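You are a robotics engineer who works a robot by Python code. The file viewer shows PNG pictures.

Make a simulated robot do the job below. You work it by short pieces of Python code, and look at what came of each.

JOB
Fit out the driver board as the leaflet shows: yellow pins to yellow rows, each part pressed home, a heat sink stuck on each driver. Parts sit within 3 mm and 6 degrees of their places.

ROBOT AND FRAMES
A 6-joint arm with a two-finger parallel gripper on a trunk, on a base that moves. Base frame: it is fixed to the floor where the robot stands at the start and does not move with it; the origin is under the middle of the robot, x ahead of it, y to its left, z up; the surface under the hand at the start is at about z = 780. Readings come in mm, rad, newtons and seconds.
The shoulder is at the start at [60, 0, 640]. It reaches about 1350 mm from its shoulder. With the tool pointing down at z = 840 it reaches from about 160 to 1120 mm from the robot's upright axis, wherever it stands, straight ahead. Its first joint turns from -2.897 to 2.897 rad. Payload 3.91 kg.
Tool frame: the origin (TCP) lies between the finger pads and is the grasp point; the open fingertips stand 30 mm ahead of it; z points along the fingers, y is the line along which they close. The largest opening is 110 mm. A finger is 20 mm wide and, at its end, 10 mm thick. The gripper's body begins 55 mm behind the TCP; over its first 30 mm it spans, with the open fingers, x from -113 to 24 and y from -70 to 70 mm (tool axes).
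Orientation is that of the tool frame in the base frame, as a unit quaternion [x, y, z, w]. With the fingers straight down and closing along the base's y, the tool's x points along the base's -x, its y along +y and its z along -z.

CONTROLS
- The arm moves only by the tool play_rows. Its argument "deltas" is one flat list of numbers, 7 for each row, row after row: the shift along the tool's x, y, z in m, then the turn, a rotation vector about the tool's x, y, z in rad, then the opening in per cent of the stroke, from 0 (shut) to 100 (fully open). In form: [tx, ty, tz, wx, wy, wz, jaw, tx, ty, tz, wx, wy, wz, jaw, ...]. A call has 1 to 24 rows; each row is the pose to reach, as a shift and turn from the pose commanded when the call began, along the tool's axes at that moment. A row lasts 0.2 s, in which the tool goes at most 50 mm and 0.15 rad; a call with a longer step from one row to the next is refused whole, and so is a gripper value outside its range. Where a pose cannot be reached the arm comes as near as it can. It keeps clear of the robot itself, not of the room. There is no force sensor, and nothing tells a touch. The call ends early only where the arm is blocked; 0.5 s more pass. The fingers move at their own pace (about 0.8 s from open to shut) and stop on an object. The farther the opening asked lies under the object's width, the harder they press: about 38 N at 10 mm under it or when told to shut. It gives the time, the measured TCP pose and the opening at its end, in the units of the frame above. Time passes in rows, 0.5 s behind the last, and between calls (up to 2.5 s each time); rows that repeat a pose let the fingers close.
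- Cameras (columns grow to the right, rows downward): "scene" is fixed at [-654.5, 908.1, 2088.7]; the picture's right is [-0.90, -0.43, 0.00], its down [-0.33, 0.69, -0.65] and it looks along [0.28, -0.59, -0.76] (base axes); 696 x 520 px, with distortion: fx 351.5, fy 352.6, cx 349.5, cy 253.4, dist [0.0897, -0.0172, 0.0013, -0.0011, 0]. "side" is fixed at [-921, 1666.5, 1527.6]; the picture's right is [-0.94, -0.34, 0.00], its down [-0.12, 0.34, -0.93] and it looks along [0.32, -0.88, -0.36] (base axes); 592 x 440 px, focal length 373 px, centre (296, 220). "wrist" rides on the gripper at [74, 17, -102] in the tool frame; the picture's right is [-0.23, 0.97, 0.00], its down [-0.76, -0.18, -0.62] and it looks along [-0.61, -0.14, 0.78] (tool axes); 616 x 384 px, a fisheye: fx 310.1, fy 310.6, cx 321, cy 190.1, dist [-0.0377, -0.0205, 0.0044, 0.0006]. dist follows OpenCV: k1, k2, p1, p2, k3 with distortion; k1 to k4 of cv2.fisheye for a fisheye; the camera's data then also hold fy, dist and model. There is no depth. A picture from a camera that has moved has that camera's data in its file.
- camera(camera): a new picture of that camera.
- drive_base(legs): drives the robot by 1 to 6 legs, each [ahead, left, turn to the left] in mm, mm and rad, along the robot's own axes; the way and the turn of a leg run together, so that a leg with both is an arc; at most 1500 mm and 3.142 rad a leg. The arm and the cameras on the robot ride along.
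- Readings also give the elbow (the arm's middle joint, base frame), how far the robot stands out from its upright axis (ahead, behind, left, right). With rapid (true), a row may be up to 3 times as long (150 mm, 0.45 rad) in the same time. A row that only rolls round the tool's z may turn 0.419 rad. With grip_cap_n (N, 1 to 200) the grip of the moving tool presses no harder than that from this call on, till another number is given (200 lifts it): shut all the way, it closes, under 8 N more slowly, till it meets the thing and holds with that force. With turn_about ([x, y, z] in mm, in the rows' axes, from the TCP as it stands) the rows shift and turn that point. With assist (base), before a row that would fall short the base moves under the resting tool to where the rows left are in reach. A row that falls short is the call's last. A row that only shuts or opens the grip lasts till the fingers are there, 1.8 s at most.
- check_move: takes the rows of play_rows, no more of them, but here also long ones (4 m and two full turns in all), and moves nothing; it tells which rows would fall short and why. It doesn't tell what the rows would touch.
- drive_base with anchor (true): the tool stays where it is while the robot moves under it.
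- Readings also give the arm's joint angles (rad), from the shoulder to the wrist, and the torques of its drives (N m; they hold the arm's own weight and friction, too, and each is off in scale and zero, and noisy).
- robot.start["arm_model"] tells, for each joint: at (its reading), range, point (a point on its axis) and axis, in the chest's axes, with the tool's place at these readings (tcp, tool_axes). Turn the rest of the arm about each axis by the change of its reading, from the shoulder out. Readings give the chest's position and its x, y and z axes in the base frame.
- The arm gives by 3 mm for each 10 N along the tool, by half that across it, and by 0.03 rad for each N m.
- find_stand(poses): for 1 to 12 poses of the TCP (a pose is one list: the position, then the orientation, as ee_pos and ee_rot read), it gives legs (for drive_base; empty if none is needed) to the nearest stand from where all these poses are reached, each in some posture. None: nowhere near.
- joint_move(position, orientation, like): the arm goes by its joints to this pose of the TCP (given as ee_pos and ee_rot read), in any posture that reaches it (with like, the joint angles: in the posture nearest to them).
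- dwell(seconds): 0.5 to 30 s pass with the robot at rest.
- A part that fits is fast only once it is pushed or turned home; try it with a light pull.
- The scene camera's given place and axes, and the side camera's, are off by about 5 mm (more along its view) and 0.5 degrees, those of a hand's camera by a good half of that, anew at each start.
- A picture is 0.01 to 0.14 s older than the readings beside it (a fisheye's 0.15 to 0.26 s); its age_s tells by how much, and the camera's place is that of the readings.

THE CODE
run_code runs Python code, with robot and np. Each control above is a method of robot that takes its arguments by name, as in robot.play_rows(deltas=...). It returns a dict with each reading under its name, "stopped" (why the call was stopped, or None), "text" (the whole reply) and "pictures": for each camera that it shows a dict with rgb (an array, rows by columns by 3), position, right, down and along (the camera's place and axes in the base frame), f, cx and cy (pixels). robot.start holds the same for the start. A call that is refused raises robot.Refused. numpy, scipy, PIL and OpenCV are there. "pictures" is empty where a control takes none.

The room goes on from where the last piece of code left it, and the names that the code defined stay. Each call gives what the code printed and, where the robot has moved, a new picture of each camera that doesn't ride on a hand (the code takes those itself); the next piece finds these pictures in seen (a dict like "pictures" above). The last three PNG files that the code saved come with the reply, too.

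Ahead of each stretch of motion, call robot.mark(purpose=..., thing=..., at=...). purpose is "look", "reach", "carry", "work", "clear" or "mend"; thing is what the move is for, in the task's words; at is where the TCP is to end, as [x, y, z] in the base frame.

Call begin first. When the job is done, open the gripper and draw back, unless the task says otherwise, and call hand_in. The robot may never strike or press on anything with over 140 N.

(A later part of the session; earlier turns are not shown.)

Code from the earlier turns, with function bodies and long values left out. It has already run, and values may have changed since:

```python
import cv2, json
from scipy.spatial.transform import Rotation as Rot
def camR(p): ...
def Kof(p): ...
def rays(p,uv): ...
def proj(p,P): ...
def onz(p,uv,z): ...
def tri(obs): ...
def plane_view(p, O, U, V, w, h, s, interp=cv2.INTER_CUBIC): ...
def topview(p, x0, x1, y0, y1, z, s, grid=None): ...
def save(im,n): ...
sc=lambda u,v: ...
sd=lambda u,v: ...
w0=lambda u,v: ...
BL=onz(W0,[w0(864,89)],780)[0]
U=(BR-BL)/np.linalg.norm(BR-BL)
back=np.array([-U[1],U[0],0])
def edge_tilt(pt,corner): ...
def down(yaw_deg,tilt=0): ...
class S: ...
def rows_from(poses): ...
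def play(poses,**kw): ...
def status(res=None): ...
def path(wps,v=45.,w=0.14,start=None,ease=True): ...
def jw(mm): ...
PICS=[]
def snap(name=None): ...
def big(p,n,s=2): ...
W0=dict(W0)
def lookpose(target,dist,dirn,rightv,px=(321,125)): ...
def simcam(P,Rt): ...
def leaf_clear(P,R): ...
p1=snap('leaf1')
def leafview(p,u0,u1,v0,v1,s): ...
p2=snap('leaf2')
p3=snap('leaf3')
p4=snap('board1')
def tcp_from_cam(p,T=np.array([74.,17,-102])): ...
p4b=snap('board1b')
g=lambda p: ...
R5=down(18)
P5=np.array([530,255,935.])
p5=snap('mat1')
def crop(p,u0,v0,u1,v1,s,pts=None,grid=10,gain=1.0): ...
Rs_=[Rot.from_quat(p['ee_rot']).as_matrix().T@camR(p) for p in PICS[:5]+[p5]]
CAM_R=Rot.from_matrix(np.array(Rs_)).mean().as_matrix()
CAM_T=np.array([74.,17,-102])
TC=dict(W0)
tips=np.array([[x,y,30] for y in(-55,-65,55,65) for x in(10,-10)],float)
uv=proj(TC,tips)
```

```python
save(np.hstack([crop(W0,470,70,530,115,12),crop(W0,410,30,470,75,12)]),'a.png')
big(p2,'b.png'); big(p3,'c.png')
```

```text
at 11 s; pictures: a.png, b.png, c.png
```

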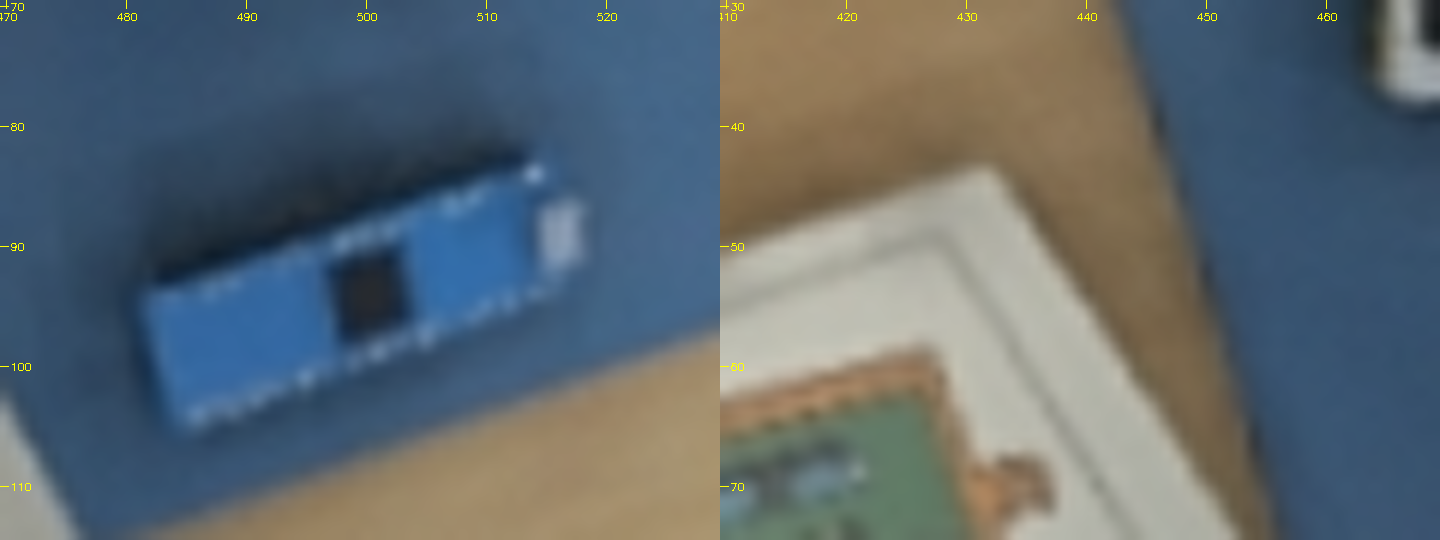

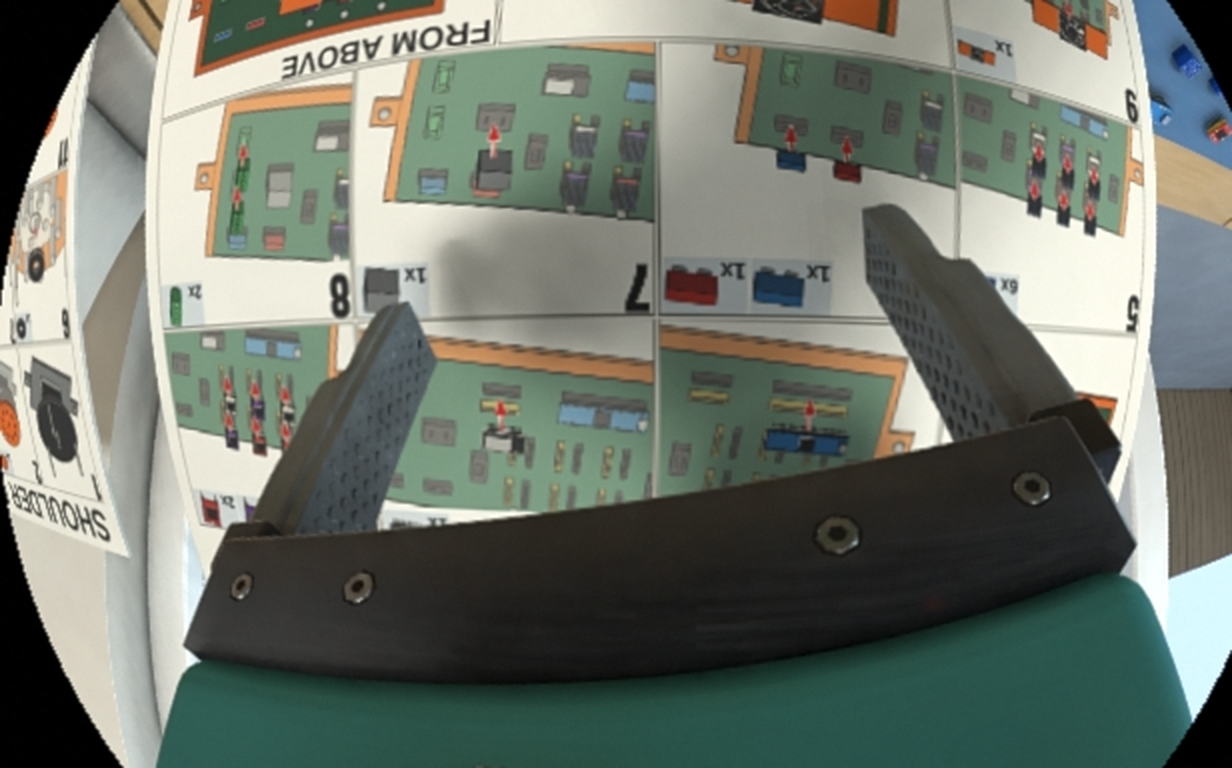

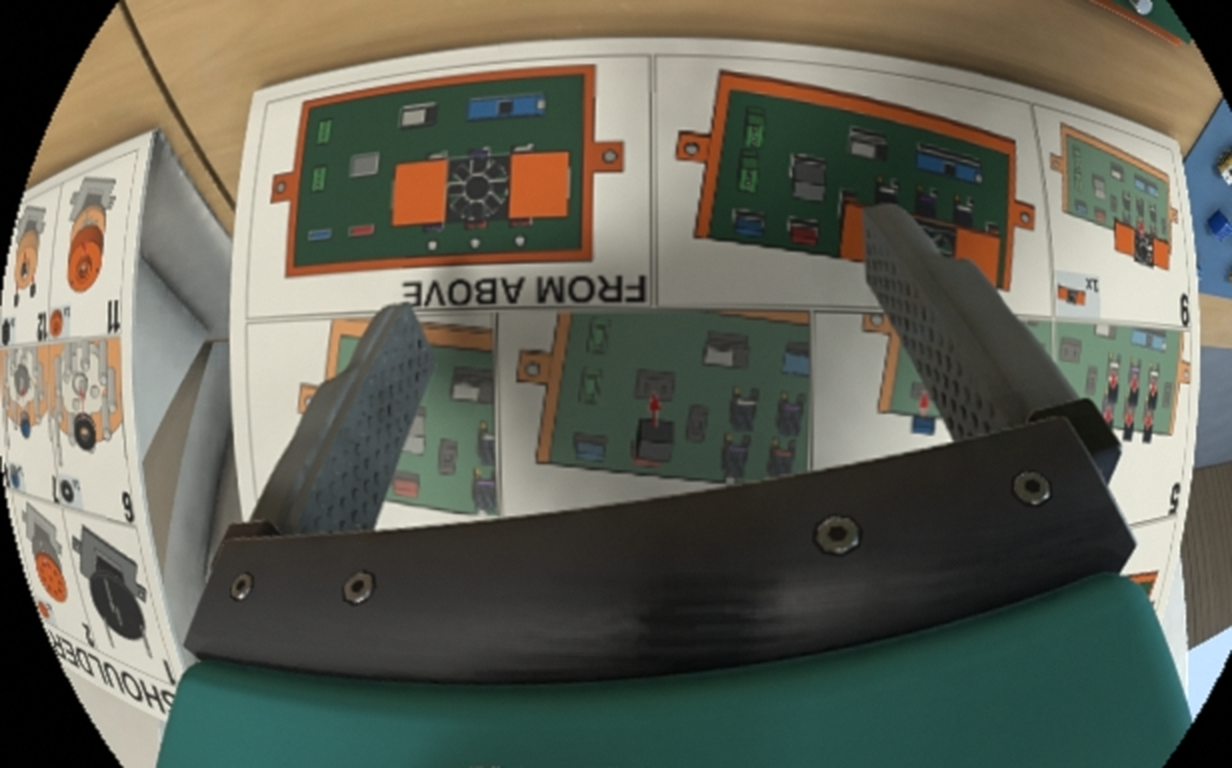

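```python
h=lambda u,v:((u+.5)/2-.5,(v+.5)/2-.5)
L={}
L['BL']=tri([(W0,(432.3,43.2)),(p3,h(1178,140))])
L['BR']=tri([(W0,h(333,331)),(p3,h(253,93)),(p4,h(260,438)),(p5,h(66,449))])
L['mid67']=tri([(W0,h(614,495)),(p1,h(783,17)),(p2,h(658,316))])
L['mid56']=tri([(W0,h(819,467)),(p1,h(1050,71)),(p2,h(957,322))]) 
L['mid9']=tri([(W0,h(754,272)),(p2,h(955,72)),(p3,h(1055,320))])
L['left9']=tri([(p2,h(1142,124)),(p3,h(1191,329))])
L['left5']=tri([(p1,h(1196,128)),(p2,h(1137,334)),(p3,h(1177,520))])
for k,(X,e) in L.items(): print(k,X,'U,back,z',(X-BL)@U,(X-BL)@back,X[2],e)
for z in (786,790,794):
    C=onz(W0,[(481.2,93.8),(484.6,105.8),(516.6,93.3),(515,82.6)],z); c=C.mean(0); d=(C[2]+C[3]-C[0]-C[1])/2
    print(z,c,np.linalg.norm(d),np.degrees(np.arctan2(d[1],d[0]))-90,np.linalg.norm(C[0]-C[1]),(c-BL)@U,(c-BL)@back)
```

```text
BL [687.33 143.36 790.76] U,back,z 1.5898075694924183 -4.749618692269328 790.7565265854852 [array([-0. , -0.2]), array([-0.1,  0.2])]
BR [ 773.53 -266.97  790.12] U,back,z 420.8739790240218 -6.772752374885287 790.12193684476 [array([-1.3, -1.7]), array([-0.9, -4.7]), array([-0.8,  7.8]), array([ 1.7, -1.2])]
mid67 [822.36 -43.14 947.02] U,back,z 212.3229637318615 88.04088401738325 947.0238754437028 [array([-0.7, -4.2]), array([-2.1,  3.7]), array([1.1, 3. ])]
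mid56 [804.76  58.52 951.3 ] U,back,z 109.22683954499897 92.21289173740136 951.2978492942772 [array([ -3.7, -16.5]), array([-3.5, 10.3]), array([-0.2, 11.2])]
mid9 [757.71  46.98 871.61] U,back,z 110.6217196211471 43.787607038361415 871.6089146586371 [array([-0.8, -1.1]), array([2.5, 2.9]), array([-2., -1.])]
left9 [727.91 125.42 879.71] U,back,z 27.664925165391534 31.154431254143738 879.7079216444129 [array([ 0.1, -0.1]), array([-0.1,  0.1])]
left5 [772.02 141.46 951.43] U,back,z 21.263105007094566 77.64931085400198 951.4304356206992 [array([-1.7, -1.5]), array([2., 3.]), array([-0.2, -1. ])]
786 [770.56 246.04 786.  ] 60.78589203918352 13.149499114099825 20.383136984692058 -81.28967570954755 98.22049827138832
790 [768.68 243.66 790.  ] 60.13157673198032 13.149499114099854 20.163727544598537 -79.3598279443231 95.8778127781559
794 [766.8  241.28 794.  ] 59.47726142477707 13.149499114099882 19.944318104505026 -77.42998017909858 93.53512728492369
at 11 s; pictures: none, as the robot has not moved
```

```python
def onx(p,uv,x):
    d=rays(p,uv); t=(x-p['position'][0])/d[:,0]; return p['position']+d*t[:,None]
pts=[h(228,540),h(186,647),h(1064,418),h(1136,546),h(1122,575),h(190,664),h(1190,715),h(158,765),h(1090,402),h(1120,446),h(232,523)]
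for x in (24,20): print(onx(TC,pts,x))
s=seen['side']; save(crop(s,80,140,160,220,10,grid=0),'a.png')
```

```text
[[ 24.   -60.03 -58.13]
 [ 24.   -59.73 -78.25]
 [ 24.    55.68 -58.86]
 [ 24.    55.76 -78.28]
 [ 24.    52.42 -80.74]
 [ 24.   -57.22 -80.85]
 [ 24.    54.49 -98.39]
 [ 24.   -58.14 -98.04]
 [ 24.    60.8  -57.49]
 [ 24.    60.98 -65.29]
 [ 24.   -61.11 -54.57]]
[[ 20.   -66.19 -54.62]
 [ 20.   -65.87 -76.35]
 [ 20.    58.78 -55.41]
 [ 20.    58.86 -76.38]
 [ 20.    55.25 -79.04]
 [ 20.   -63.16 -79.16]
 [ 20.    57.48 -98.1 ]
 [ 20.   -64.15 -97.72]
 [ 20.    64.3  -53.93]
 [ 20.    64.5  -62.36]
 [ 20.   -67.36 -50.77]]
at 11 s; pictures: a.png
```

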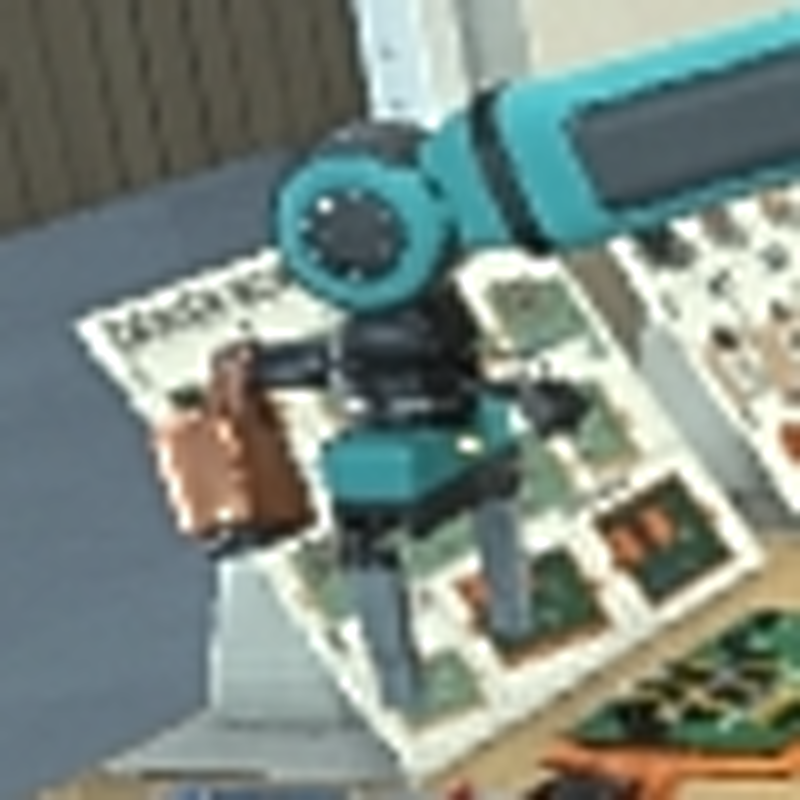

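```python
robot.mark(purpose='reach',thing='processor module',at=[768.7,243.7,816])
play(path([(np.array([712,258,915.]),down(13.1),jw(82))])); status()
p6=snap('mat2'); big(p6,'a.png')
save(topview(p6,630,820,160,450,790,5,20),'b.png')
```

```text
t 12.4 pos [711.1, 259.1, 915.7] err [-0.9  1.1  0.7] roterr(deg) [-0.03  0.23  0.23] gap 81.8 q [-0.379, 0.187, 0.0, 1.632, 0.0, 1.323, 0.147] tq [-2.31, -39.24, 0.67, -21.39, 0.2, -0.38, -0.13]
at 12 s; pictures: scene, side, a.png, b.png
```

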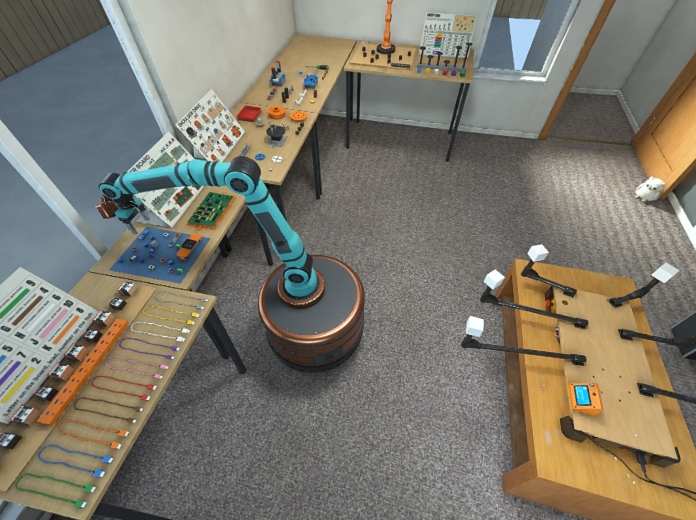

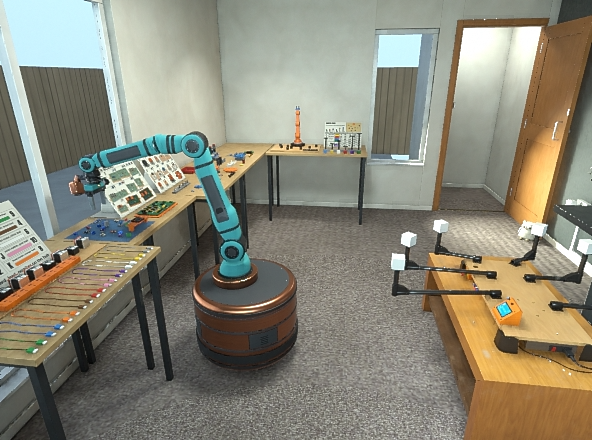

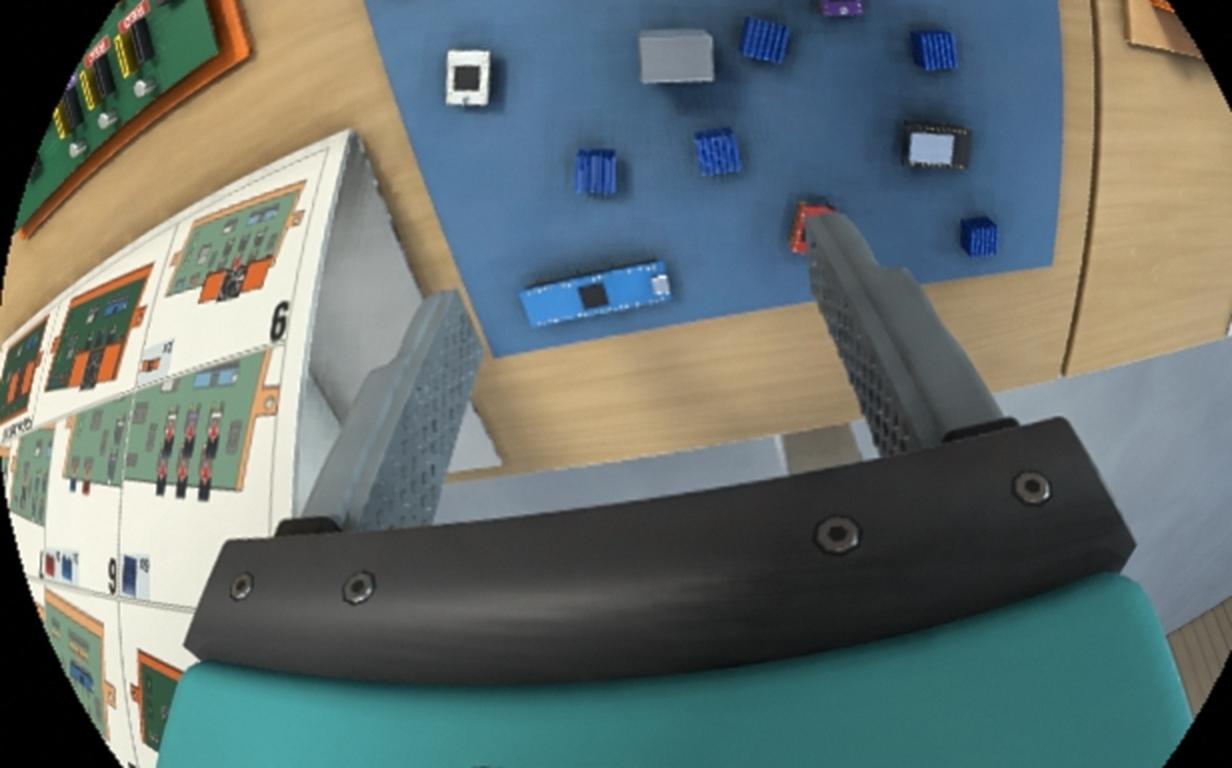

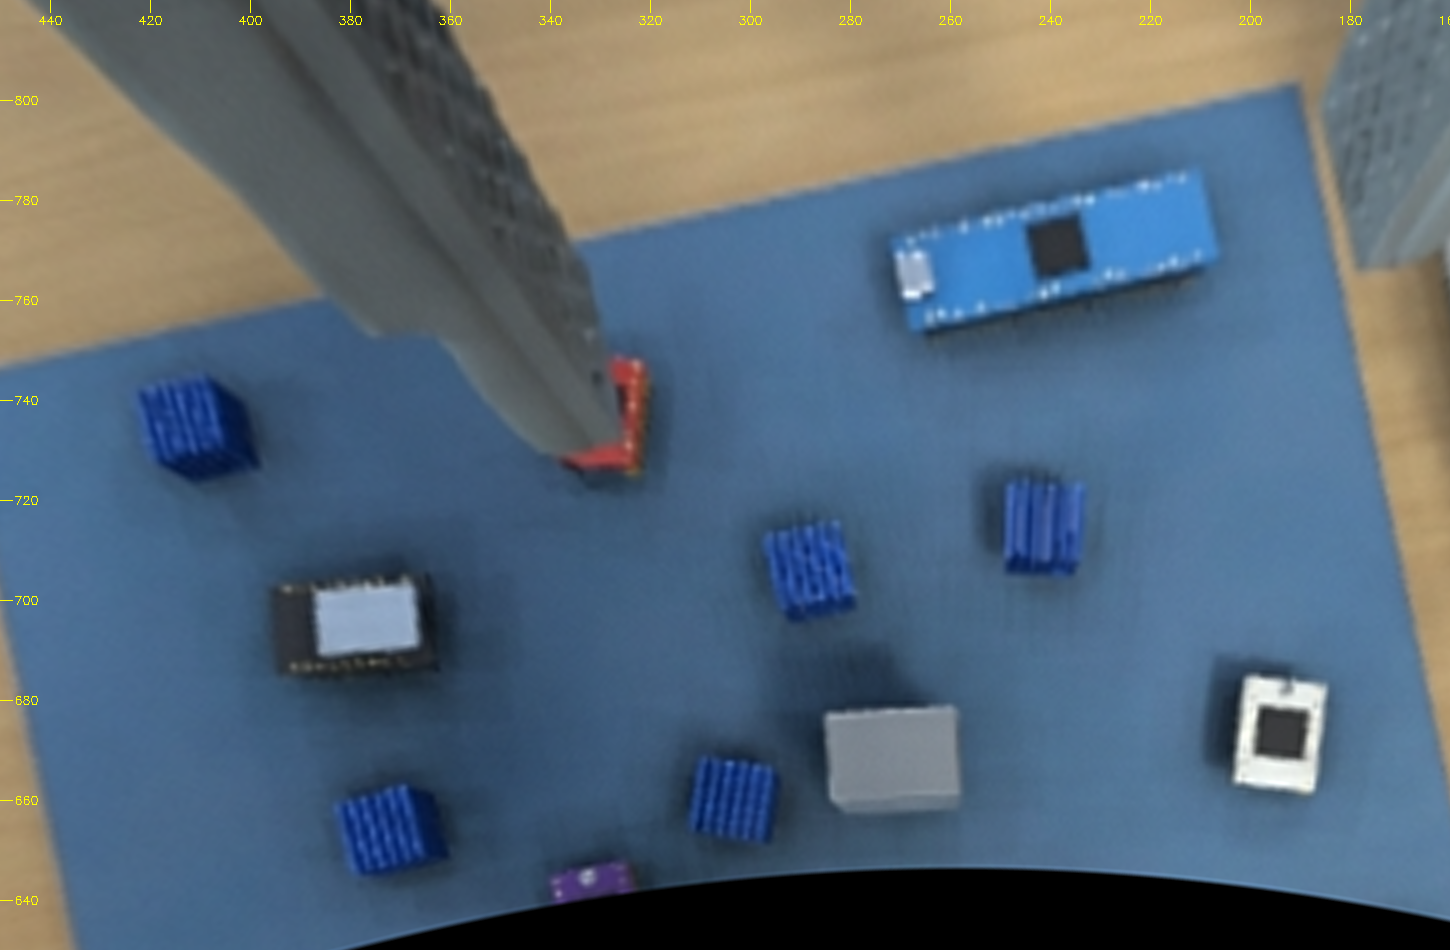

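```python
g=81.8/2
tips=np.array([[x,y,30] for y in(-g,g) for x in(10,-10)],float)
uv=proj(TC,tips); print(uv)
save(np.hstack([crop(p6,200,135,260,195,11,uv,grid=5),crop(p6,390,95,450,155,11,uv,grid=5)]),'a.png')
save(crop(p6,250,120,345,175,14,grid=5),'b.png')
```

```text
[[237.57 143.82]
 [251.04 175.14]
 [401.11 109.85]
 [404.85 145.38]]
at 12 s; pictures: a.png, b.png
```

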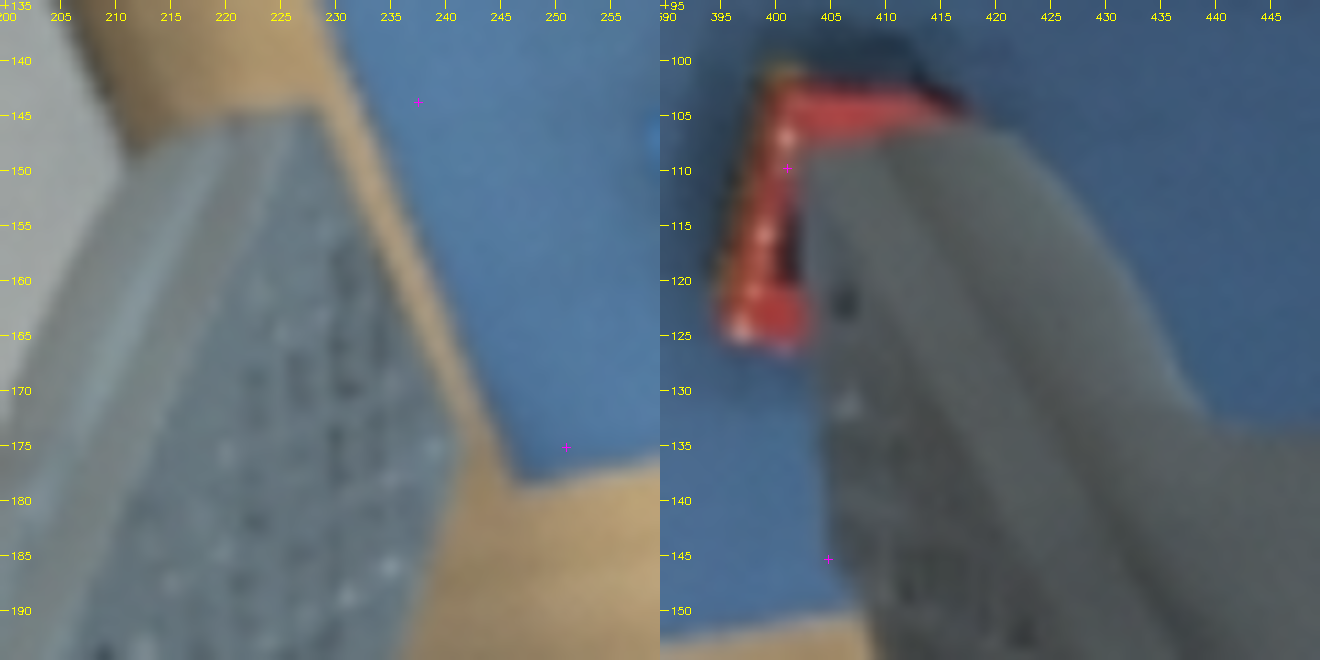

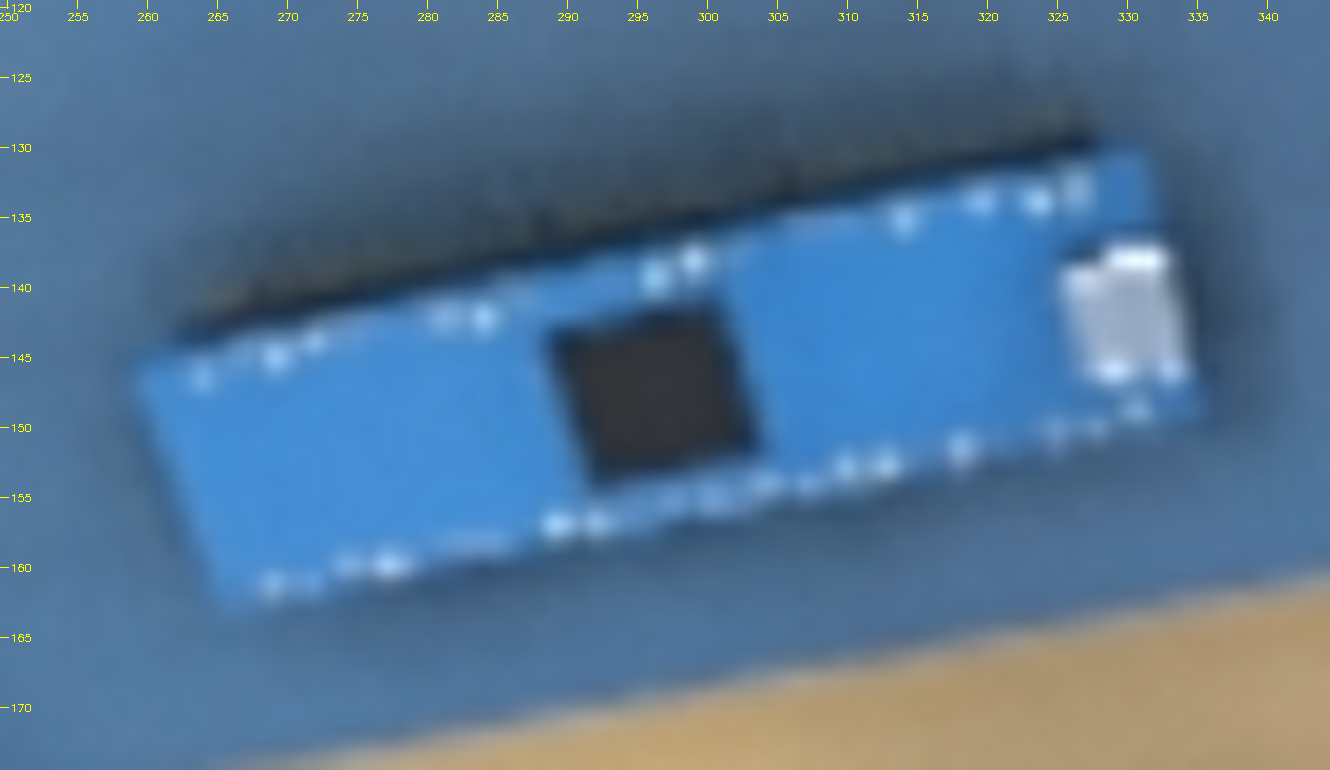

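```python
from scipy.optimize import least_squares
from scipy.sparse import lil_matrix
CAM_T0=np.array([74.,17,-102]); CAM_R0=CAM_R.copy()
HE=np.zeros(6)  # mount correction: shift (tool axes), turn (tool axes)
FD=np.array([2.0])
def prior_pose(p):
    Rt=camR(p)@CAM_R0.T; P=p['position']-Rt@CAM_T0
    Rm=Rot.from_quat(p['ee_rot']).as_matrix()
    return (P+p['ee_pos'])/2, Rot.from_matrix(np.array([Rt,Rm])).mean().as_matrix()
def mk(p,P,Rt,he=None):
    he=HE if he is None else he
    Rc=Rt@Rot.from_rotvec(he[3:]).as_matrix()@CAM_R0
    q={k:p[k] for k in('rgb','f','fy','cx','cy','dist','model')}
    q['position']=P+Rt@(CAM_T0+he[:3]); q['right'],q['down'],q['along']=Rc.T; q['P']=P; q['Rt']=Rt; return q
def cam(p,he=None,d=None):
    if 'prior' not in p: p['prior']=prior_pose(p)
    d=p.get('d',np.zeros(6)) if d is None else d
    return mk(p,p['prior'][0]+d[:3],Rot.from_rotvec(d[3:]).as_matrix()@p['prior'][1],he)
def toolcam(p,he=None): return mk(p,np.zeros(3),np.eye(3),he)
def handmask(p):
    if 'mask' in p: return p['mask']
    tc=toolcam(p); m=np.zeros((384,616),np.uint8); g=p.get('gap',110)/2+2
    for sgn in(-1,1):
        pts=[[x,sgn*(g+y),z] for x in(-12,12) for y in(-1,12) for z in(31,10)]+[[x,sgn*(g+y),z] for x in(-14,14) for y in(-1,17) for z in(5,-55)]
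        cv2.fillConvexPoly(m,cv2.convexHull(proj(tc,pts).astype(np.int32)),255)
    cv2.fillPoly(m,[np.array([[105,262],[300,248],[420,227],[535,200],[575,270],[616,384],[70,384]],np.int32)],255)
    uu,vv=np.meshgrid(np.arange(616),np.arange(384)); m[np.hypot(uu-321,vv-190)>305]=255; m[:2]=255
    p['mask']=m; return m
def patch(c,X,r,s,img=None,interp=cv2.INTER_CUBIC):
    q=c if img is None else dict(c,rgb=img)
    n=int(r*s); return plane_view(q,[X[0]+n/s,X[1]+n/s,X[2]],[0,-1,0],[-1,0,0],(2*n+1.01)/s,(2*n+1.01)/s,s,interp)
def match(pref,p,X,r,search=5,s=4):
    """place in picture p of the level patch that pref shows round X"""
    c0=cam(pref); c1=cam(p); uv=proj(c1,X)[0]
    if not(3<uv[0]<612 and 3<uv[1]<380): return None
    ok=patch(c1,X,r,1,255-handmask(p),cv2.INTER_NEAREST)
    if ok.min()<128: return None
    T=patch(c0,X,r,s).astype(np.float32); I=patch(c1,X,r+search,s).astype(np.float32)
    T=cv2.GaussianBlur(T,(0,0),1.2); I=cv2.GaussianBlur(I,(0,0),1.2)
    M=cv2.matchTemplate(I,T,cv2.TM_CCOEFF_NORMED); j,i=np.unravel_index(M.argmax(),M.shape)
    if min(i,j)==0 or i==M.shape[1]-1 or j==M.shape[0]-1: return None
    sp=lambda a,b,c:0.5*(a-c)/(a-2*b+c)
    di=i+sp(*M[j,i-1:i+2])-(M.shape[1]-1)/2; dj=j+sp(*M[j-1:j+2,i])-(M.shape[0]-1)/2
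    return proj(c1,np.array(X)+[-dj/s,-di/s,0])[0],float(M.max())
LM={}
def addlm(name,pref,xy,z,r,group=None):
    X=np.array([xy[0],xy[1],z],float); uv=proj(pref,X)[0]   # xy as read off the raw top view
    LM[name]=dict(ref=pref,uv=uv,r=r,group=group,obs={id(pref):(pref,uv,1.)},X=onz(cam(pref),[uv],z)[0],on=True)
W0['gap']=110.; W0['name']='start'
for n,xy,r_ in [('W1',(553,29),10),('Pu1',(560,-5),10),('W2',(567,-38),10),('R2',(598.5,3),8),('Pu2',(605.5,-30),8),('RELAY',(571,-101),11),('10A',(627,-87),7),('15A',(635,-126),7)]:
    addlm(n,p4,xy,800,r_,'pcb')
addlm('scL',p4,(553.3,88),800,5); addlm('scR',p4,(609,-172.7),800,5)
addlm('matFR',p6,(803,190),790,8,'mat'); addlm('chipN',p6,(770.5,238.5),790,8); addlm('chipW',p6,(673.5,194),790,7); addlm('can',p6,(696,376.5),790,11)
addlm('chipP',p5,(642,328),788,7); 
def rematch(pics,names=None,search=6,thr=0.75,verbose=True):
    for n,l in LM.items():
        if not l['on'] or (names and n not in names): continue
        X=onz(cam(l['ref']),[l['uv']],l['X'][2])[0]; out=[]
        for p in pics:
            if p is l['ref']: continue
            m=match(l['ref'],p,X,l['r'],search)
            l['obs'].pop(id(p),None)
            if m and m[1]>thr: l['obs'][id(p)]=(p,m[0],m[1])
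            if m: out.append((p['name'],round(m[1],2),np.round(m[0]-proj(cam(p),X)[0],1).tolist()))
        if verbose and out: print(n,out)
for n,z in [('matFR',783),('chipN',796),('chipW',796),('can',797),('chipP',796),('scL',790),('scR',790)]:
    LM[n]['X']=onz(cam(LM[n]['ref']),[LM[n]['uv']],z)[0]
USE=[W0,p4,p5,p6]
rematch(USE,search=9)
```

```text
15A [('mat1', 0.49, [0.9, -4.3])]
scR [('start', 0.34, [-1.4, -3.6]), ('mat1', 0.32, [-2.6, -4.3])]
chipN [('start', 0.96, [0.9, -0.5])]
chipW [('start', 0.97, [1.1, 0.0]), ('mat1', 0.98, [-2.7, 0.2])]
can [('start', 0.96, [0.3, -0.0])]
chipP [('start', 0.82, [1.8, 0.2])]
at 12 s; pictures: none, as the robot has not moved
```

```python
p6b=snap('mat2b')
r=robot.dwell(seconds=0.5); S.last=r; status()
p6c=snap('mat2c')
g=lambda p:cv2.cvtColor(p['rgb'],cv2.COLOR_RGB2GRAY).astype(np.float32)[0:105,200:500]
print(cv2.phaseCorrelate(g(p6),g(p6b)),cv2.phaseCorrelate(g(p6),g(p6c)))
for p in (p6,p6b,p6c): print(p['position'],p['age_s'],p['ee_pos'],p['along'])
```

```text
t 12.9 pos [711.5, 259.6, 915.8] err [-0.5  1.6  0.8] roterr(deg) [-0.03  0.23  0.23] gap 81.8 q [-0.379, 0.187, 0.0, 1.632, 0.0, 1.323, 0.147] tq [-1.62, -40.18, 0.39, -20.59, 0.3, -0.34, -0.13]
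((0.021653616215502325, 0.006494729627704032), 0.9760866459505058) ((0.08790129270585112, -1.401830179123941), 0.8749250025808075)
[ 636.3  259.4 1018.3] 0.247 [711.1 259.1 915.7] [ 0.62  0.   -0.78]
[ 636.3  259.4 1018.3] 0.247 [711.1 259.1 915.7] [ 0.62  0.   -0.78]
[ 636.6  259.9 1018.3] 0.255 [711.5 259.6 915.8] [ 0.62  0.   -0.78]
at 13 s; pictures: scene, side
```

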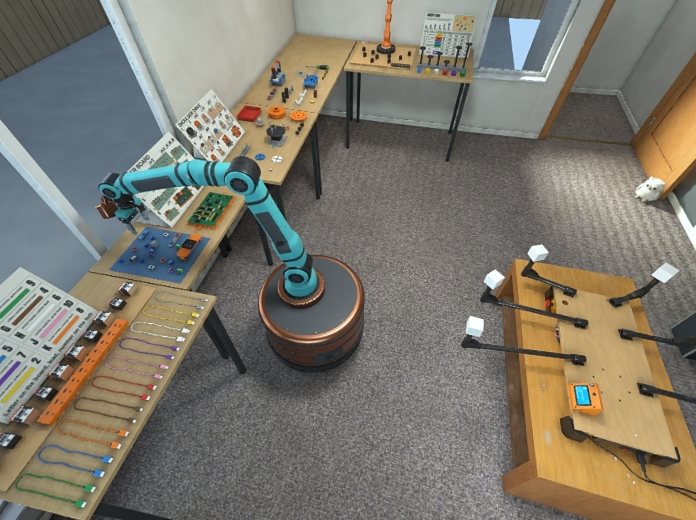

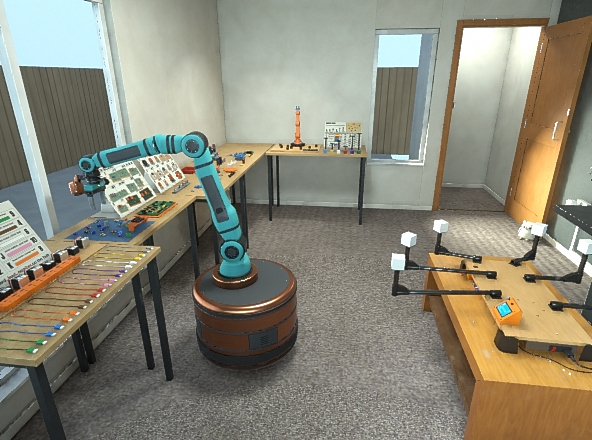

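```python
_snap=snap
def snap(name=None,wait=0.5):
    if wait: S.last=robot.dwell(seconds=wait)
    return _snap(name)
p4['sig']=(8,0.01); p5['sig']=(3,0.004); p6['sig']=(1.5,0.003)
USE=[W0,p4,p5,p6,p6c]
FING=[(110.,-1,10,(203.7,150.2)),(110.,-1,-10,(218.2,180)),(110.,1,10,(430.8,103.7)),(110.,1,-10,(432.8,139.3)),
      (81.8,-1,10,(228.2,143.8)),(81.8,-1,-10,(241.6,175)),(81.8,1,10,(402,108.3)),(81.8,1,-10,(405.3,145))]
GZ={}
def bundle(pics=None,verbose=True):
    global HE,FD
    pics=pics or USE
    names=[n for n,l in LM.items() if sum(id(p) in l['obs'] for p in pics)>=2 or (l['group'] and any(id(p) in l['obs'] for p in pics))]
    groups=sorted({LM[n]['group'] for n in names if LM[n]['group']})
    for g in groups: GZ.setdefault(g,np.mean([LM[n]['X'][2] for n in names if LM[n]['group']==g]))
    x0=np.r_[HE,FD,np.concatenate([p.get('d',np.zeros(6)) for p in pics]),np.concatenate([LM[n]['X'] for n in names]),[GZ[g] for g in groups]]
    o1=7;o2=7+6*len(pics);o3=o2+3*len(names)
    ob=[[(k,LM[n]['obs'][id(p)][1]) for k,n in enumerate(names) if id(p) in LM[n]['obs']] for p in pics]
    FX=lambda fd:np.array([[x,s*(g/2+fd),30] for g,s,x,_ in FING]); FU=np.array([f[3] for f in FING])
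    def res(x,detail=False):
        he=x[:6]; X=x[o2:o3].reshape(-1,3); out=[he[:3]/3,he[3:]/0.005,((proj(toolcam(W0,he),FX(x[6]))-FU)/0.6).ravel(),[(x[6]-2)/2]]
        det=[]
        for i,p in enumerate(pics):
            d=x[o1+6*i:o1+6*i+6]; sg=p.get('sig',(0.6,0.002)); out+=[d[:3]/sg[0],d[3:]/sg[1]]
            if ob[i]:
                e=proj(cam(p,he,d),X[[k for k,_ in ob[i]]])-np.array([u for _,u in ob[i]]); det.append((p['name'],[names[k] for k,_ in ob[i]],e))
                e=e/0.25; out.append((e/(1+(e/3)**2)**0.25).ravel())
        for k,n in enumerate(names):
            if LM[n]['group']: out.append([(X[k,2]-x[o3+groups.index(LM[n]['group'])])/0.1])
        return det if detail else np.concatenate(out)
    sc_=np.ones(len(x0)); sc_[3:6]=0.003
    for i in range(len(pics)): sc_[o1+6*i+3:o1+6*i+6]=0.003
    sol=least_squares(res,x0,x_scale=sc_,max_nfev=25); x=sol.x
    HE=x[:6].copy(); FD=x[6:7].copy()
    for i,p in enumerate(pics): p['d']=x[o1+6*i:o1+6*i+6].copy()
    for k,n in enumerate(names): LM[n]['X']=x[o2+3*k:o2+3*k+3].copy()
    for k,g in enumerate(groups): GZ[g]=x[o3+k]
    cov=np.linalg.pinv(sol.jac.T@sol.jac); sd_=np.sqrt(np.diag(cov))
    if verbose:
        print('cost',round(sol.cost,1),'HE',HE[:3],np.degrees(HE[3:]),'+-',sd_[:3],'FD',FD,{g:(round(GZ[g],2),round(sd_[o3+k],2)) for k,g in enumerate(groups)})
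        for p in pics: print(' ',p['name'],p['d'][:3],np.degrees(p['d'][3:]))
        for nm,ns,e in res(x,True):
            bad=[(n,np.round(v,1).tolist()) for n,v in zip(ns,e) if np.abs(v).max()>0.6]
            print('  ',nm,len(ns),'rms %.2f'%np.sqrt((e**2).mean()),bad)
        if verbose>1:
            for k,n in enumerate(names): print('  ',n,LM[n]['X'],sd_[o2+3*k:o2+3*k+3])
p4['d']=np.array([11,-3,0,0,0,0.])
rematch(USE,search=9)
```

```text
W1 [('mat1', 0.91, [-3.4, -0.6])]
Pu1 [('mat1', 0.88, [-3.3, -0.4])]
W2 [('mat1', 0.88, [-2.8, -0.3])]
R2 [('mat1', 0.91, [-2.8, -0.0])]
Pu2 [('start', 0.9, [-0.2, 0.5]), ('mat1', 0.92, [-2.7, 0.2])]
RELAY [('mat1', 0.88, [-2.3, -0.1])]
10A [('start', 0.96, [-0.3, 1.2]), ('mat1', 0.88, [-2.3, 0.4])]
15A [('start', 0.97, [-0.6, 1.4]), ('mat1', 0.88, [-2.2, 0.6])]
scL [('mat1', 0.51, [-3.2, -0.5])]
scR [('start', 0.68, [-0.7, 1.6]), ('mat1', 0.3, [3.1, 4.6])]
chipN [('start', 0.96, [0.9, -0.5]), ('mat2c', 0.98, [0.7, -1.0])]
chipW [('start', 0.97, [1.1, 0.0]), ('mat1', 0.98, [-2.7, 0.2]), ('mat2c', 1.0, [0.9, -1.0])]
can [('start', 0.96, [0.3, -0.0]), ('mat2c', 0.99, [0.6, -0.7])]
chipP [('start', 0.82, [1.8, 0.2]), ('board1', 0.73, [-0.7, -0.6])]
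at 13 s; pictures: none, as the robot has not moved
```

```python
LM['chipP']['obs'].pop(id(p4),None)
addlm('matFL',p6,(743,461),790,7,'mat'); LM['matFL']['X']=onz(cam(p6),[LM['matFL']['uv']],783)[0]
LM['matFL']['uv']=np.array(h(1053,265)); LM['matFL']['obs'][id(p6)]=(p6,LM['matFL']['uv'],1); 
rematch(USE,['matFL','matFR'])
bundle(verbose=2)
```

```text
matFL [('start', 0.97, [0.1, -0.4]), ('mat2c', 1.0, [0.2, -0.7])]
cost 7.8 HE [-1.95  1.69  2.11] [ 0.04 -0.03 -0.32] +- [0.74 0.55 1.18] FD [2.17] {'mat': (np.float64(783.24), np.float64(5.42)), 'pcb': (np.float64(799.09), np.float64(2.21))}
  start [-0.02  0.07  0.16] [ 0.04 -0.01 -0.03]
  board1 [11.13 -4.04  3.01] [-0.11 -0.46  0.19]
  mat1 [ 0.84  2.15 -0.74] [0.01 0.04 0.03]
  mat2 [-0.51  0.34 -0.57] [-0.01  0.04 -0.01]
  mat2c [ 0.01 -0.19 -0.06] [-0.02 -0.    0.02]
   start 8 rms 0.04 []
   board1 8 rms 0.03 []
   mat1 10 rms 0.07 []
   mat2 5 rms 0.02 []
   mat2c 4 rms 0.02 []
   W1 [566.06  26.85 799.1 ] [1.14 0.92 2.21]
   Pu1 [573.43  -7.25 799.11] [1.15 0.96 2.21]
   W2 [580.8  -40.3  799.08] [1.17 1.04 2.21]
   R2 [612.27   1.36 799.08] [1.18 0.94 2.21]
   Pu2 [619.66 -31.85 799.1 ] [1.18 1.   2.21]
   RELAY [ 585.46 -103.66  799.08] [1.23 1.26 2.21]
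   10A [642.02 -89.09 799.09] [1.27 1.23 2.21]
   15A [ 650.52 -128.4   799.1 ] [1.34 1.43 2.21]
   matFR [807.02 191.73 783.24] [4.11 1.81 5.42]
   chipN [766.25 242.   795.74] [1.34 0.7  2.  ]
   chipW [673.21 198.54 795.55] [1.02 0.65 1.79]
   can [693.57 373.96 796.63] [1.3  1.71 3.24]
   chipP [636.32 329.88 795.04] [1.17 1.14 2.22]
   matFL [745.24 466.67 783.24] [2.66 4.7  5.42]
at 13 s; pictures: none, as the robot has not moved
```

```python
def rot2(a): a=np.radians(a); return np.array([[np.cos(a),-np.sin(a)],[np.sin(a),np.cos(a)]])
def loc(pose,pts):
    """pose=(x,y,z,yaw); pts in part axes (a ahead, l left, up)"""
    pts=np.asarray(pts,float).reshape(-1,3); return np.c_[pts[:,:2]@rot2(pose[3]).T+np.array(pose[:2]),pts[:,2]+pose[2]]
def rect(a,l,z=0,a0=0,l0=0): return np.array([[a0+a/2,l0+l/2,z],[a0+a/2,l0-l/2,z],[a0-a/2,l0-l/2,z],[a0-a/2,l0+l/2,z]])
def sample(img,uv):
    uv=uv.astype(np.float32); return cv2.remap(img,uv[...,0],uv[...,1],cv2.INTER_CUBIC)
def fitrect(c,pose,A,Lw,rng=1.5,sides=(0,1,2,3),free=True,frac=0.8,it=3,col=None):
    """edges of a level rectangle: sides 0 far,1 right,2 near,3 left"""
    img=c['rgb'].astype(np.float32); pose=np.array(pose,float); dims=np.array([A,Lw],float)
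    for k in range(it):
        rows=[];rhs=[];wt=[]
        off=np.arange(-rng,rng+.01,0.05)
        for s in sides:
            n=[(1,0),(0,-1),(-1,0),(0,1)][s]; n=np.array(n,float); t=np.array([-n[1],n[0]])
            half=dims[s%2]/2; ln=dims[1-s%2]*frac; m=max(3,int(ln/3))
            for tc in (np.arange(m)+.5)/m*ln-ln/2:
                tt=tc+np.linspace(-.5,.5,7)*ln/m
                P=n*(half+off)[:,None,None]+t*tt[None,:,None]
                uv=proj(c,loc(pose,np.c_[P.reshape(-1,2),np.zeros(P.size//2)])).reshape(len(off),7,2)
                pr=sample(img,uv).mean(1); pr=cv2.GaussianBlur(pr,(1,0),sigmaX=0.01,sigmaY=4,borderType=cv2.BORDER_REPLICATE)
                gr=np.gradient(pr,axis=0)
                gm=np.linalg.norm(gr,axis=1) if col is None else np.maximum(0,-gr@np.array(col,float))
                j=gm.argmax()
                if j<2 or j>len(off)-3: continue
                p0=n*half+t*tc
                rows.append([n[0],n[1],-p0[1]*n[0]+p0[0]*n[1],.5*(s%2==0),.5*(s%2==1)]); rhs.append(off[j]); wt.append(np.sqrt(gm[j]))
        M=np.array(rows);b=np.array(rhs);w=np.array(wt)/np.mean(wt)
        reg=np.diag([1e-2,1e-2,1e-1,1e-1 if free else 1e3,1e-1 if free else 1e3]); ww=w.copy()
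        for _ in range(5):
            x=np.linalg.lstsq(np.r_[M*ww[:,None],reg],np.r_[b*ww,np.zeros(5)],rcond=None)[0]; e=b-M@x; ww=w/np.sqrt(1+(e/0.2)**2)
        pose[:2]+=rot2(pose[3])@x[:2]; pose[3]+=np.degrees(x[2]); dims+=x[3:]
    return pose,dims,float(np.median(np.abs(e)))
def pview(c,pose,ha,hl,s,polys=(),gain=1.0,ticks=True):
    """level view in part axes: up = ahead"""
    Rm=rot2(pose[3]); a=np.r_[Rm[:,0],0]; l=np.r_[Rm[:,1],0]; O=np.array(pose[:3],float)+a*ha+l*hl
    im=plane_view(c,O,-l,-a,2*hl,2*ha,s)
    if gain!=1: im=(255*(im/255.)**(1/gain)).astype(np.uint8)
    im=im.copy()
    for pl in polys:
        P,col=pl if isinstance(pl,tuple) else (pl,(255,0,255))
        Q=onz(c,proj(c,P),pose[2])-O; q=np.c_[-Q@l,-Q@a]*s
        cv2.polylines(im,[np.round(q*16).astype(np.int32)],len(q)>2,col,1,cv2.LINE_AA,4)
    if ticks:
        st=5 if s>=6 else 10
        for v in np.arange(-(ha//st)*st,ha,st):
            j=int((ha-v)*s); cv2.line(im,(0,j),(7,j),(255,255,0),1); cv2.putText(im,'%d'%v,(9,j+4),0,0.35,(255,255,0),1)
        for v in np.arange(-(hl//st)*st,hl,st):
            i=int((hl-v)*s); cv2.line(im,(i,0),(i,7),(255,255,0),1); cv2.putText(im,'%d'%v,(i-7,18),0,0.35,(255,255,0),1)
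    return im
ps,dm,e=fitrect(cam(p6c),(766.5,242,794.3,13),19,61); print(ps,dm,e)
robot.mark(purpose='reach',thing='processor module',at=[float(ps[0]),float(ps[1]),821])
play(path([(np.array([ps[0]-6,ps[1],862.]),down(ps[3]),jw(76)),(np.array([ps[0],ps[1],840.]),down(ps[3]),jw(76),25)])); 
p7=snap('nano_h'); status(); USE.append(p7); rematch([p7]); bundle(verbose=1)
big(p7,'a.png')
ps,dm,e=fitrect(cam(p7),ps,*dm); print(ps,dm,e,cam(p7)['P'])
save(pview(cam(p7),ps,25,48,14,[loc(ps,rect(*dm))],1.3),'b.png')
```

```text
[766.7  242.49 794.3   13.55] [18.15 61.27] 0.09754149912296285
t 14.8 pos [765.9, 242.2, 839.6] err [-0.8  -0.29 -0.4 ] roterr(deg) [ 0.14 -0.21 -0.23] gap 75.7 q [-0.33, 0.288, 0.0, 1.639, 0.002, 1.21, 0.098] tq [-1.61, -45.55, 0.42, -20.18, 0.36, -0.26, -0.18]
can [('nano_h', 0.96, [0.9, 0.3])]
matFL [('nano_h', 0.99, [0.3, 0.1])]
cost 8.0 HE [-1.88  1.56  2.13] [ 0.01 -0.06 -0.34] +- [0.72 0.5  1.16] FD [2.16] {'mat': (np.float64(783.5), np.float64(2.51)), 'pcb': (np.float64(799.04), np.float64(2.08))}
  start [-0.02  0.1   0.16] [ 0.04 -0.01 -0.03]
  board1 [11.22 -3.91  2.9 ] [-0.13 -0.48  0.19]
  mat1 [ 0.78  2.28 -0.61] [-0.01  0.04  0.03]
  mat2 [-0.5  0.5 -0.5] [-0.01  0.04 -0.  ]
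  mat2c [ 0.01 -0.05 -0.01] [-0.01 -0.    0.02]
  nano_h [-0.01 -0.2  -0.06] [ 0.   -0.01 -0.  ]
   start 8 rms 0.04 []
   board1 8 rms 0.03 []
   mat1 10 rms 0.07 []
   mat2 5 rms 0.03 []
   mat2c 4 rms 0.02 []
   nano_h 2 rms 0.03 []
[767.07 241.61 794.3   16.99] [18.   62.96] 0.8415144015406453 [766.41 242.76 839.43]
at 15 s; pictures: scene, side, a.png, b.png
```

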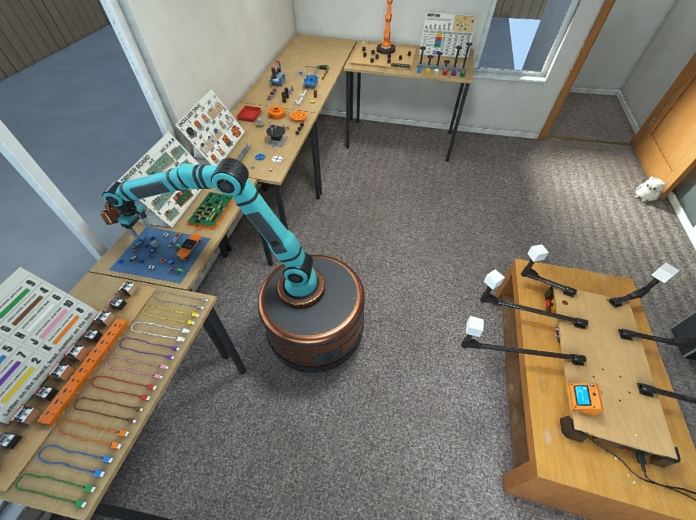

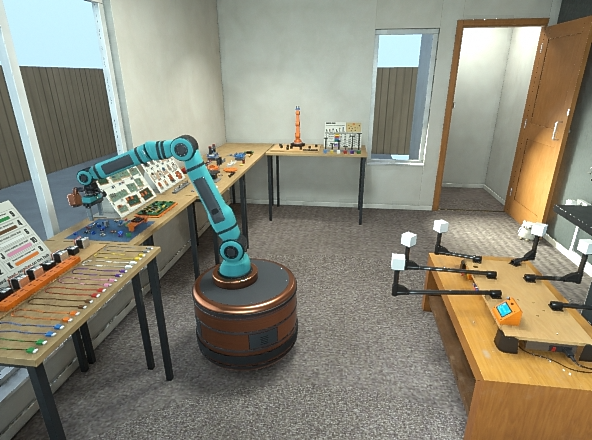

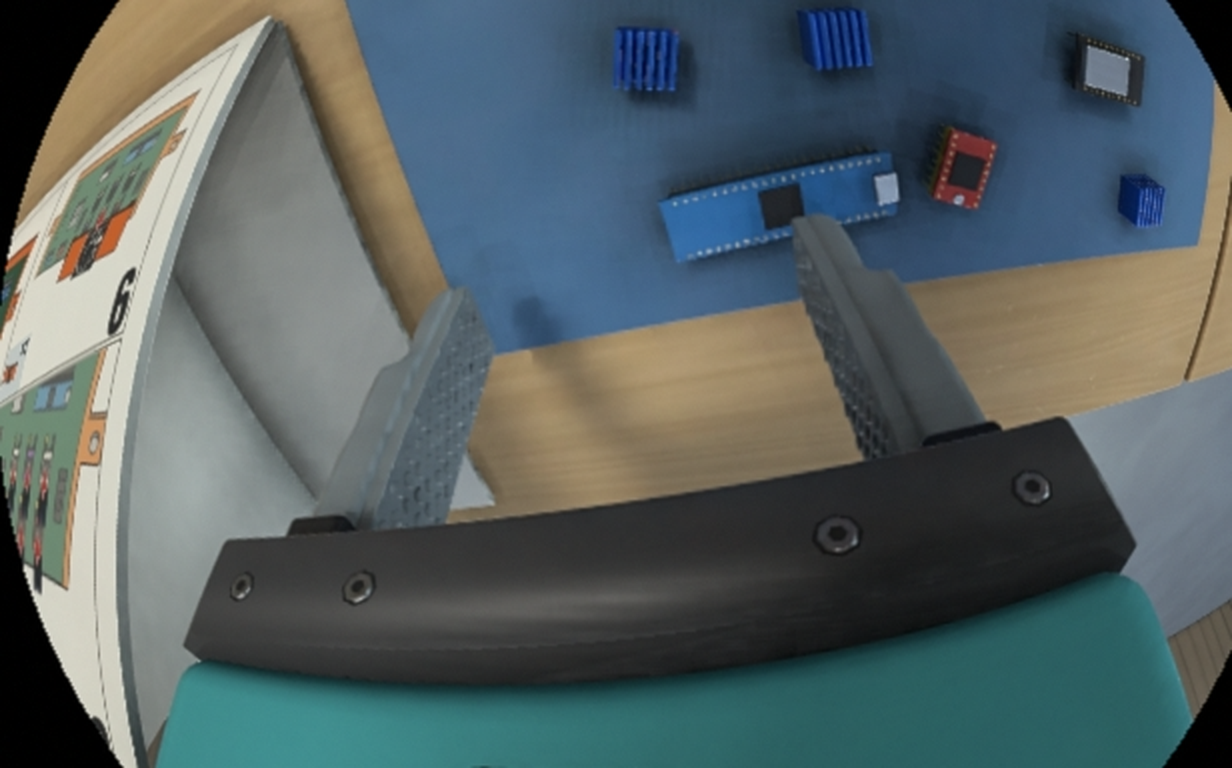

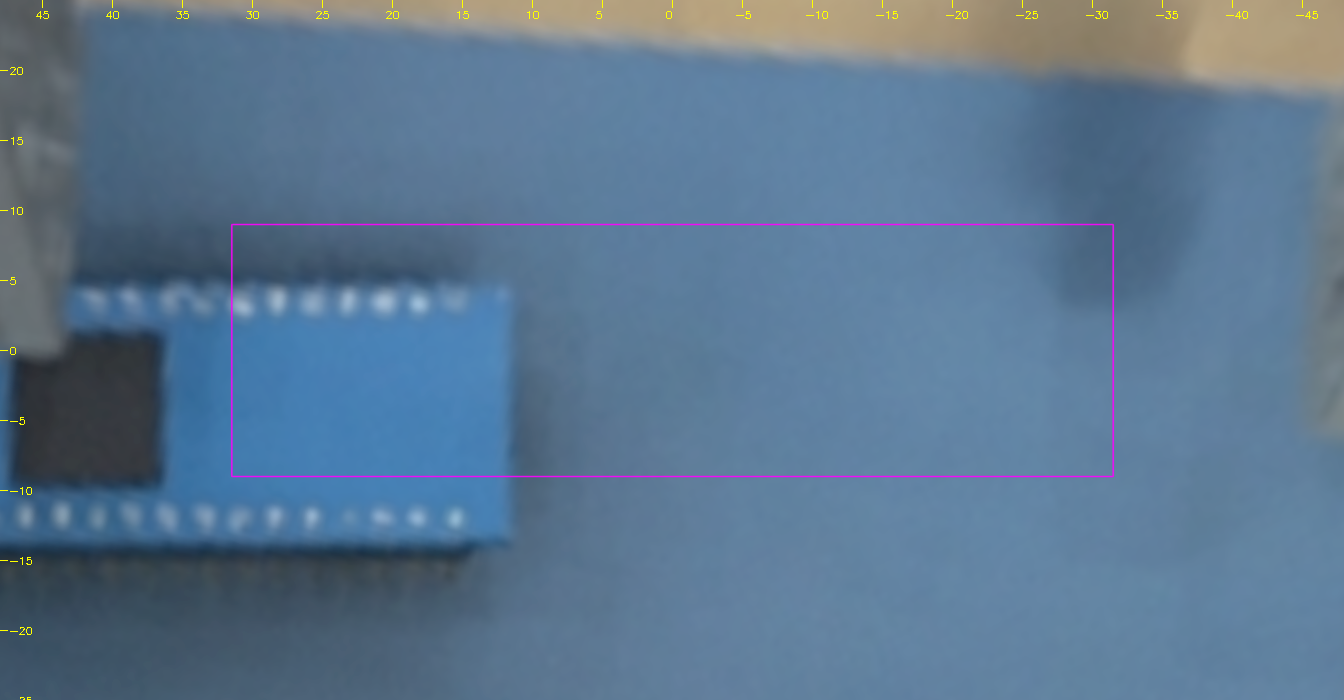

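```python
p7b=snap('nano_h2')
a=topview(cam(p6c),670,810,170,440,794.3,4,20); b=topview(cam(p7),670,810,170,440,794.3,4,20)
save(np.vstack([a,b]),'a.png')
g=lambda p:cv2.cvtColor(p['rgb'],cv2.COLOR_RGB2GRAY).astype(np.float32)[65:135,320:400]
print(cv2.phaseCorrelate(g(p7),g(p7b)))
c0=loc(ps,[[-4.6,41.9,0]])[0]
ps,dm,e=fitrect(cam(p7),(c0[0],c0[1],794.3,17),18.2,61.3); print(ps,dm,e)
save(pview(cam(p7),ps,25,60,11,[loc(ps,rect(*dm))],1.5),'b.png')
```

```text
((-0.14364042083320783, -0.02870469822130417), 0.9068055389655961)
[750.08 281.14 794.3   16.95] [18.2  62.23] 0.04878733140935793
at 15 s; pictures: scene, side, a.png, b.png
```

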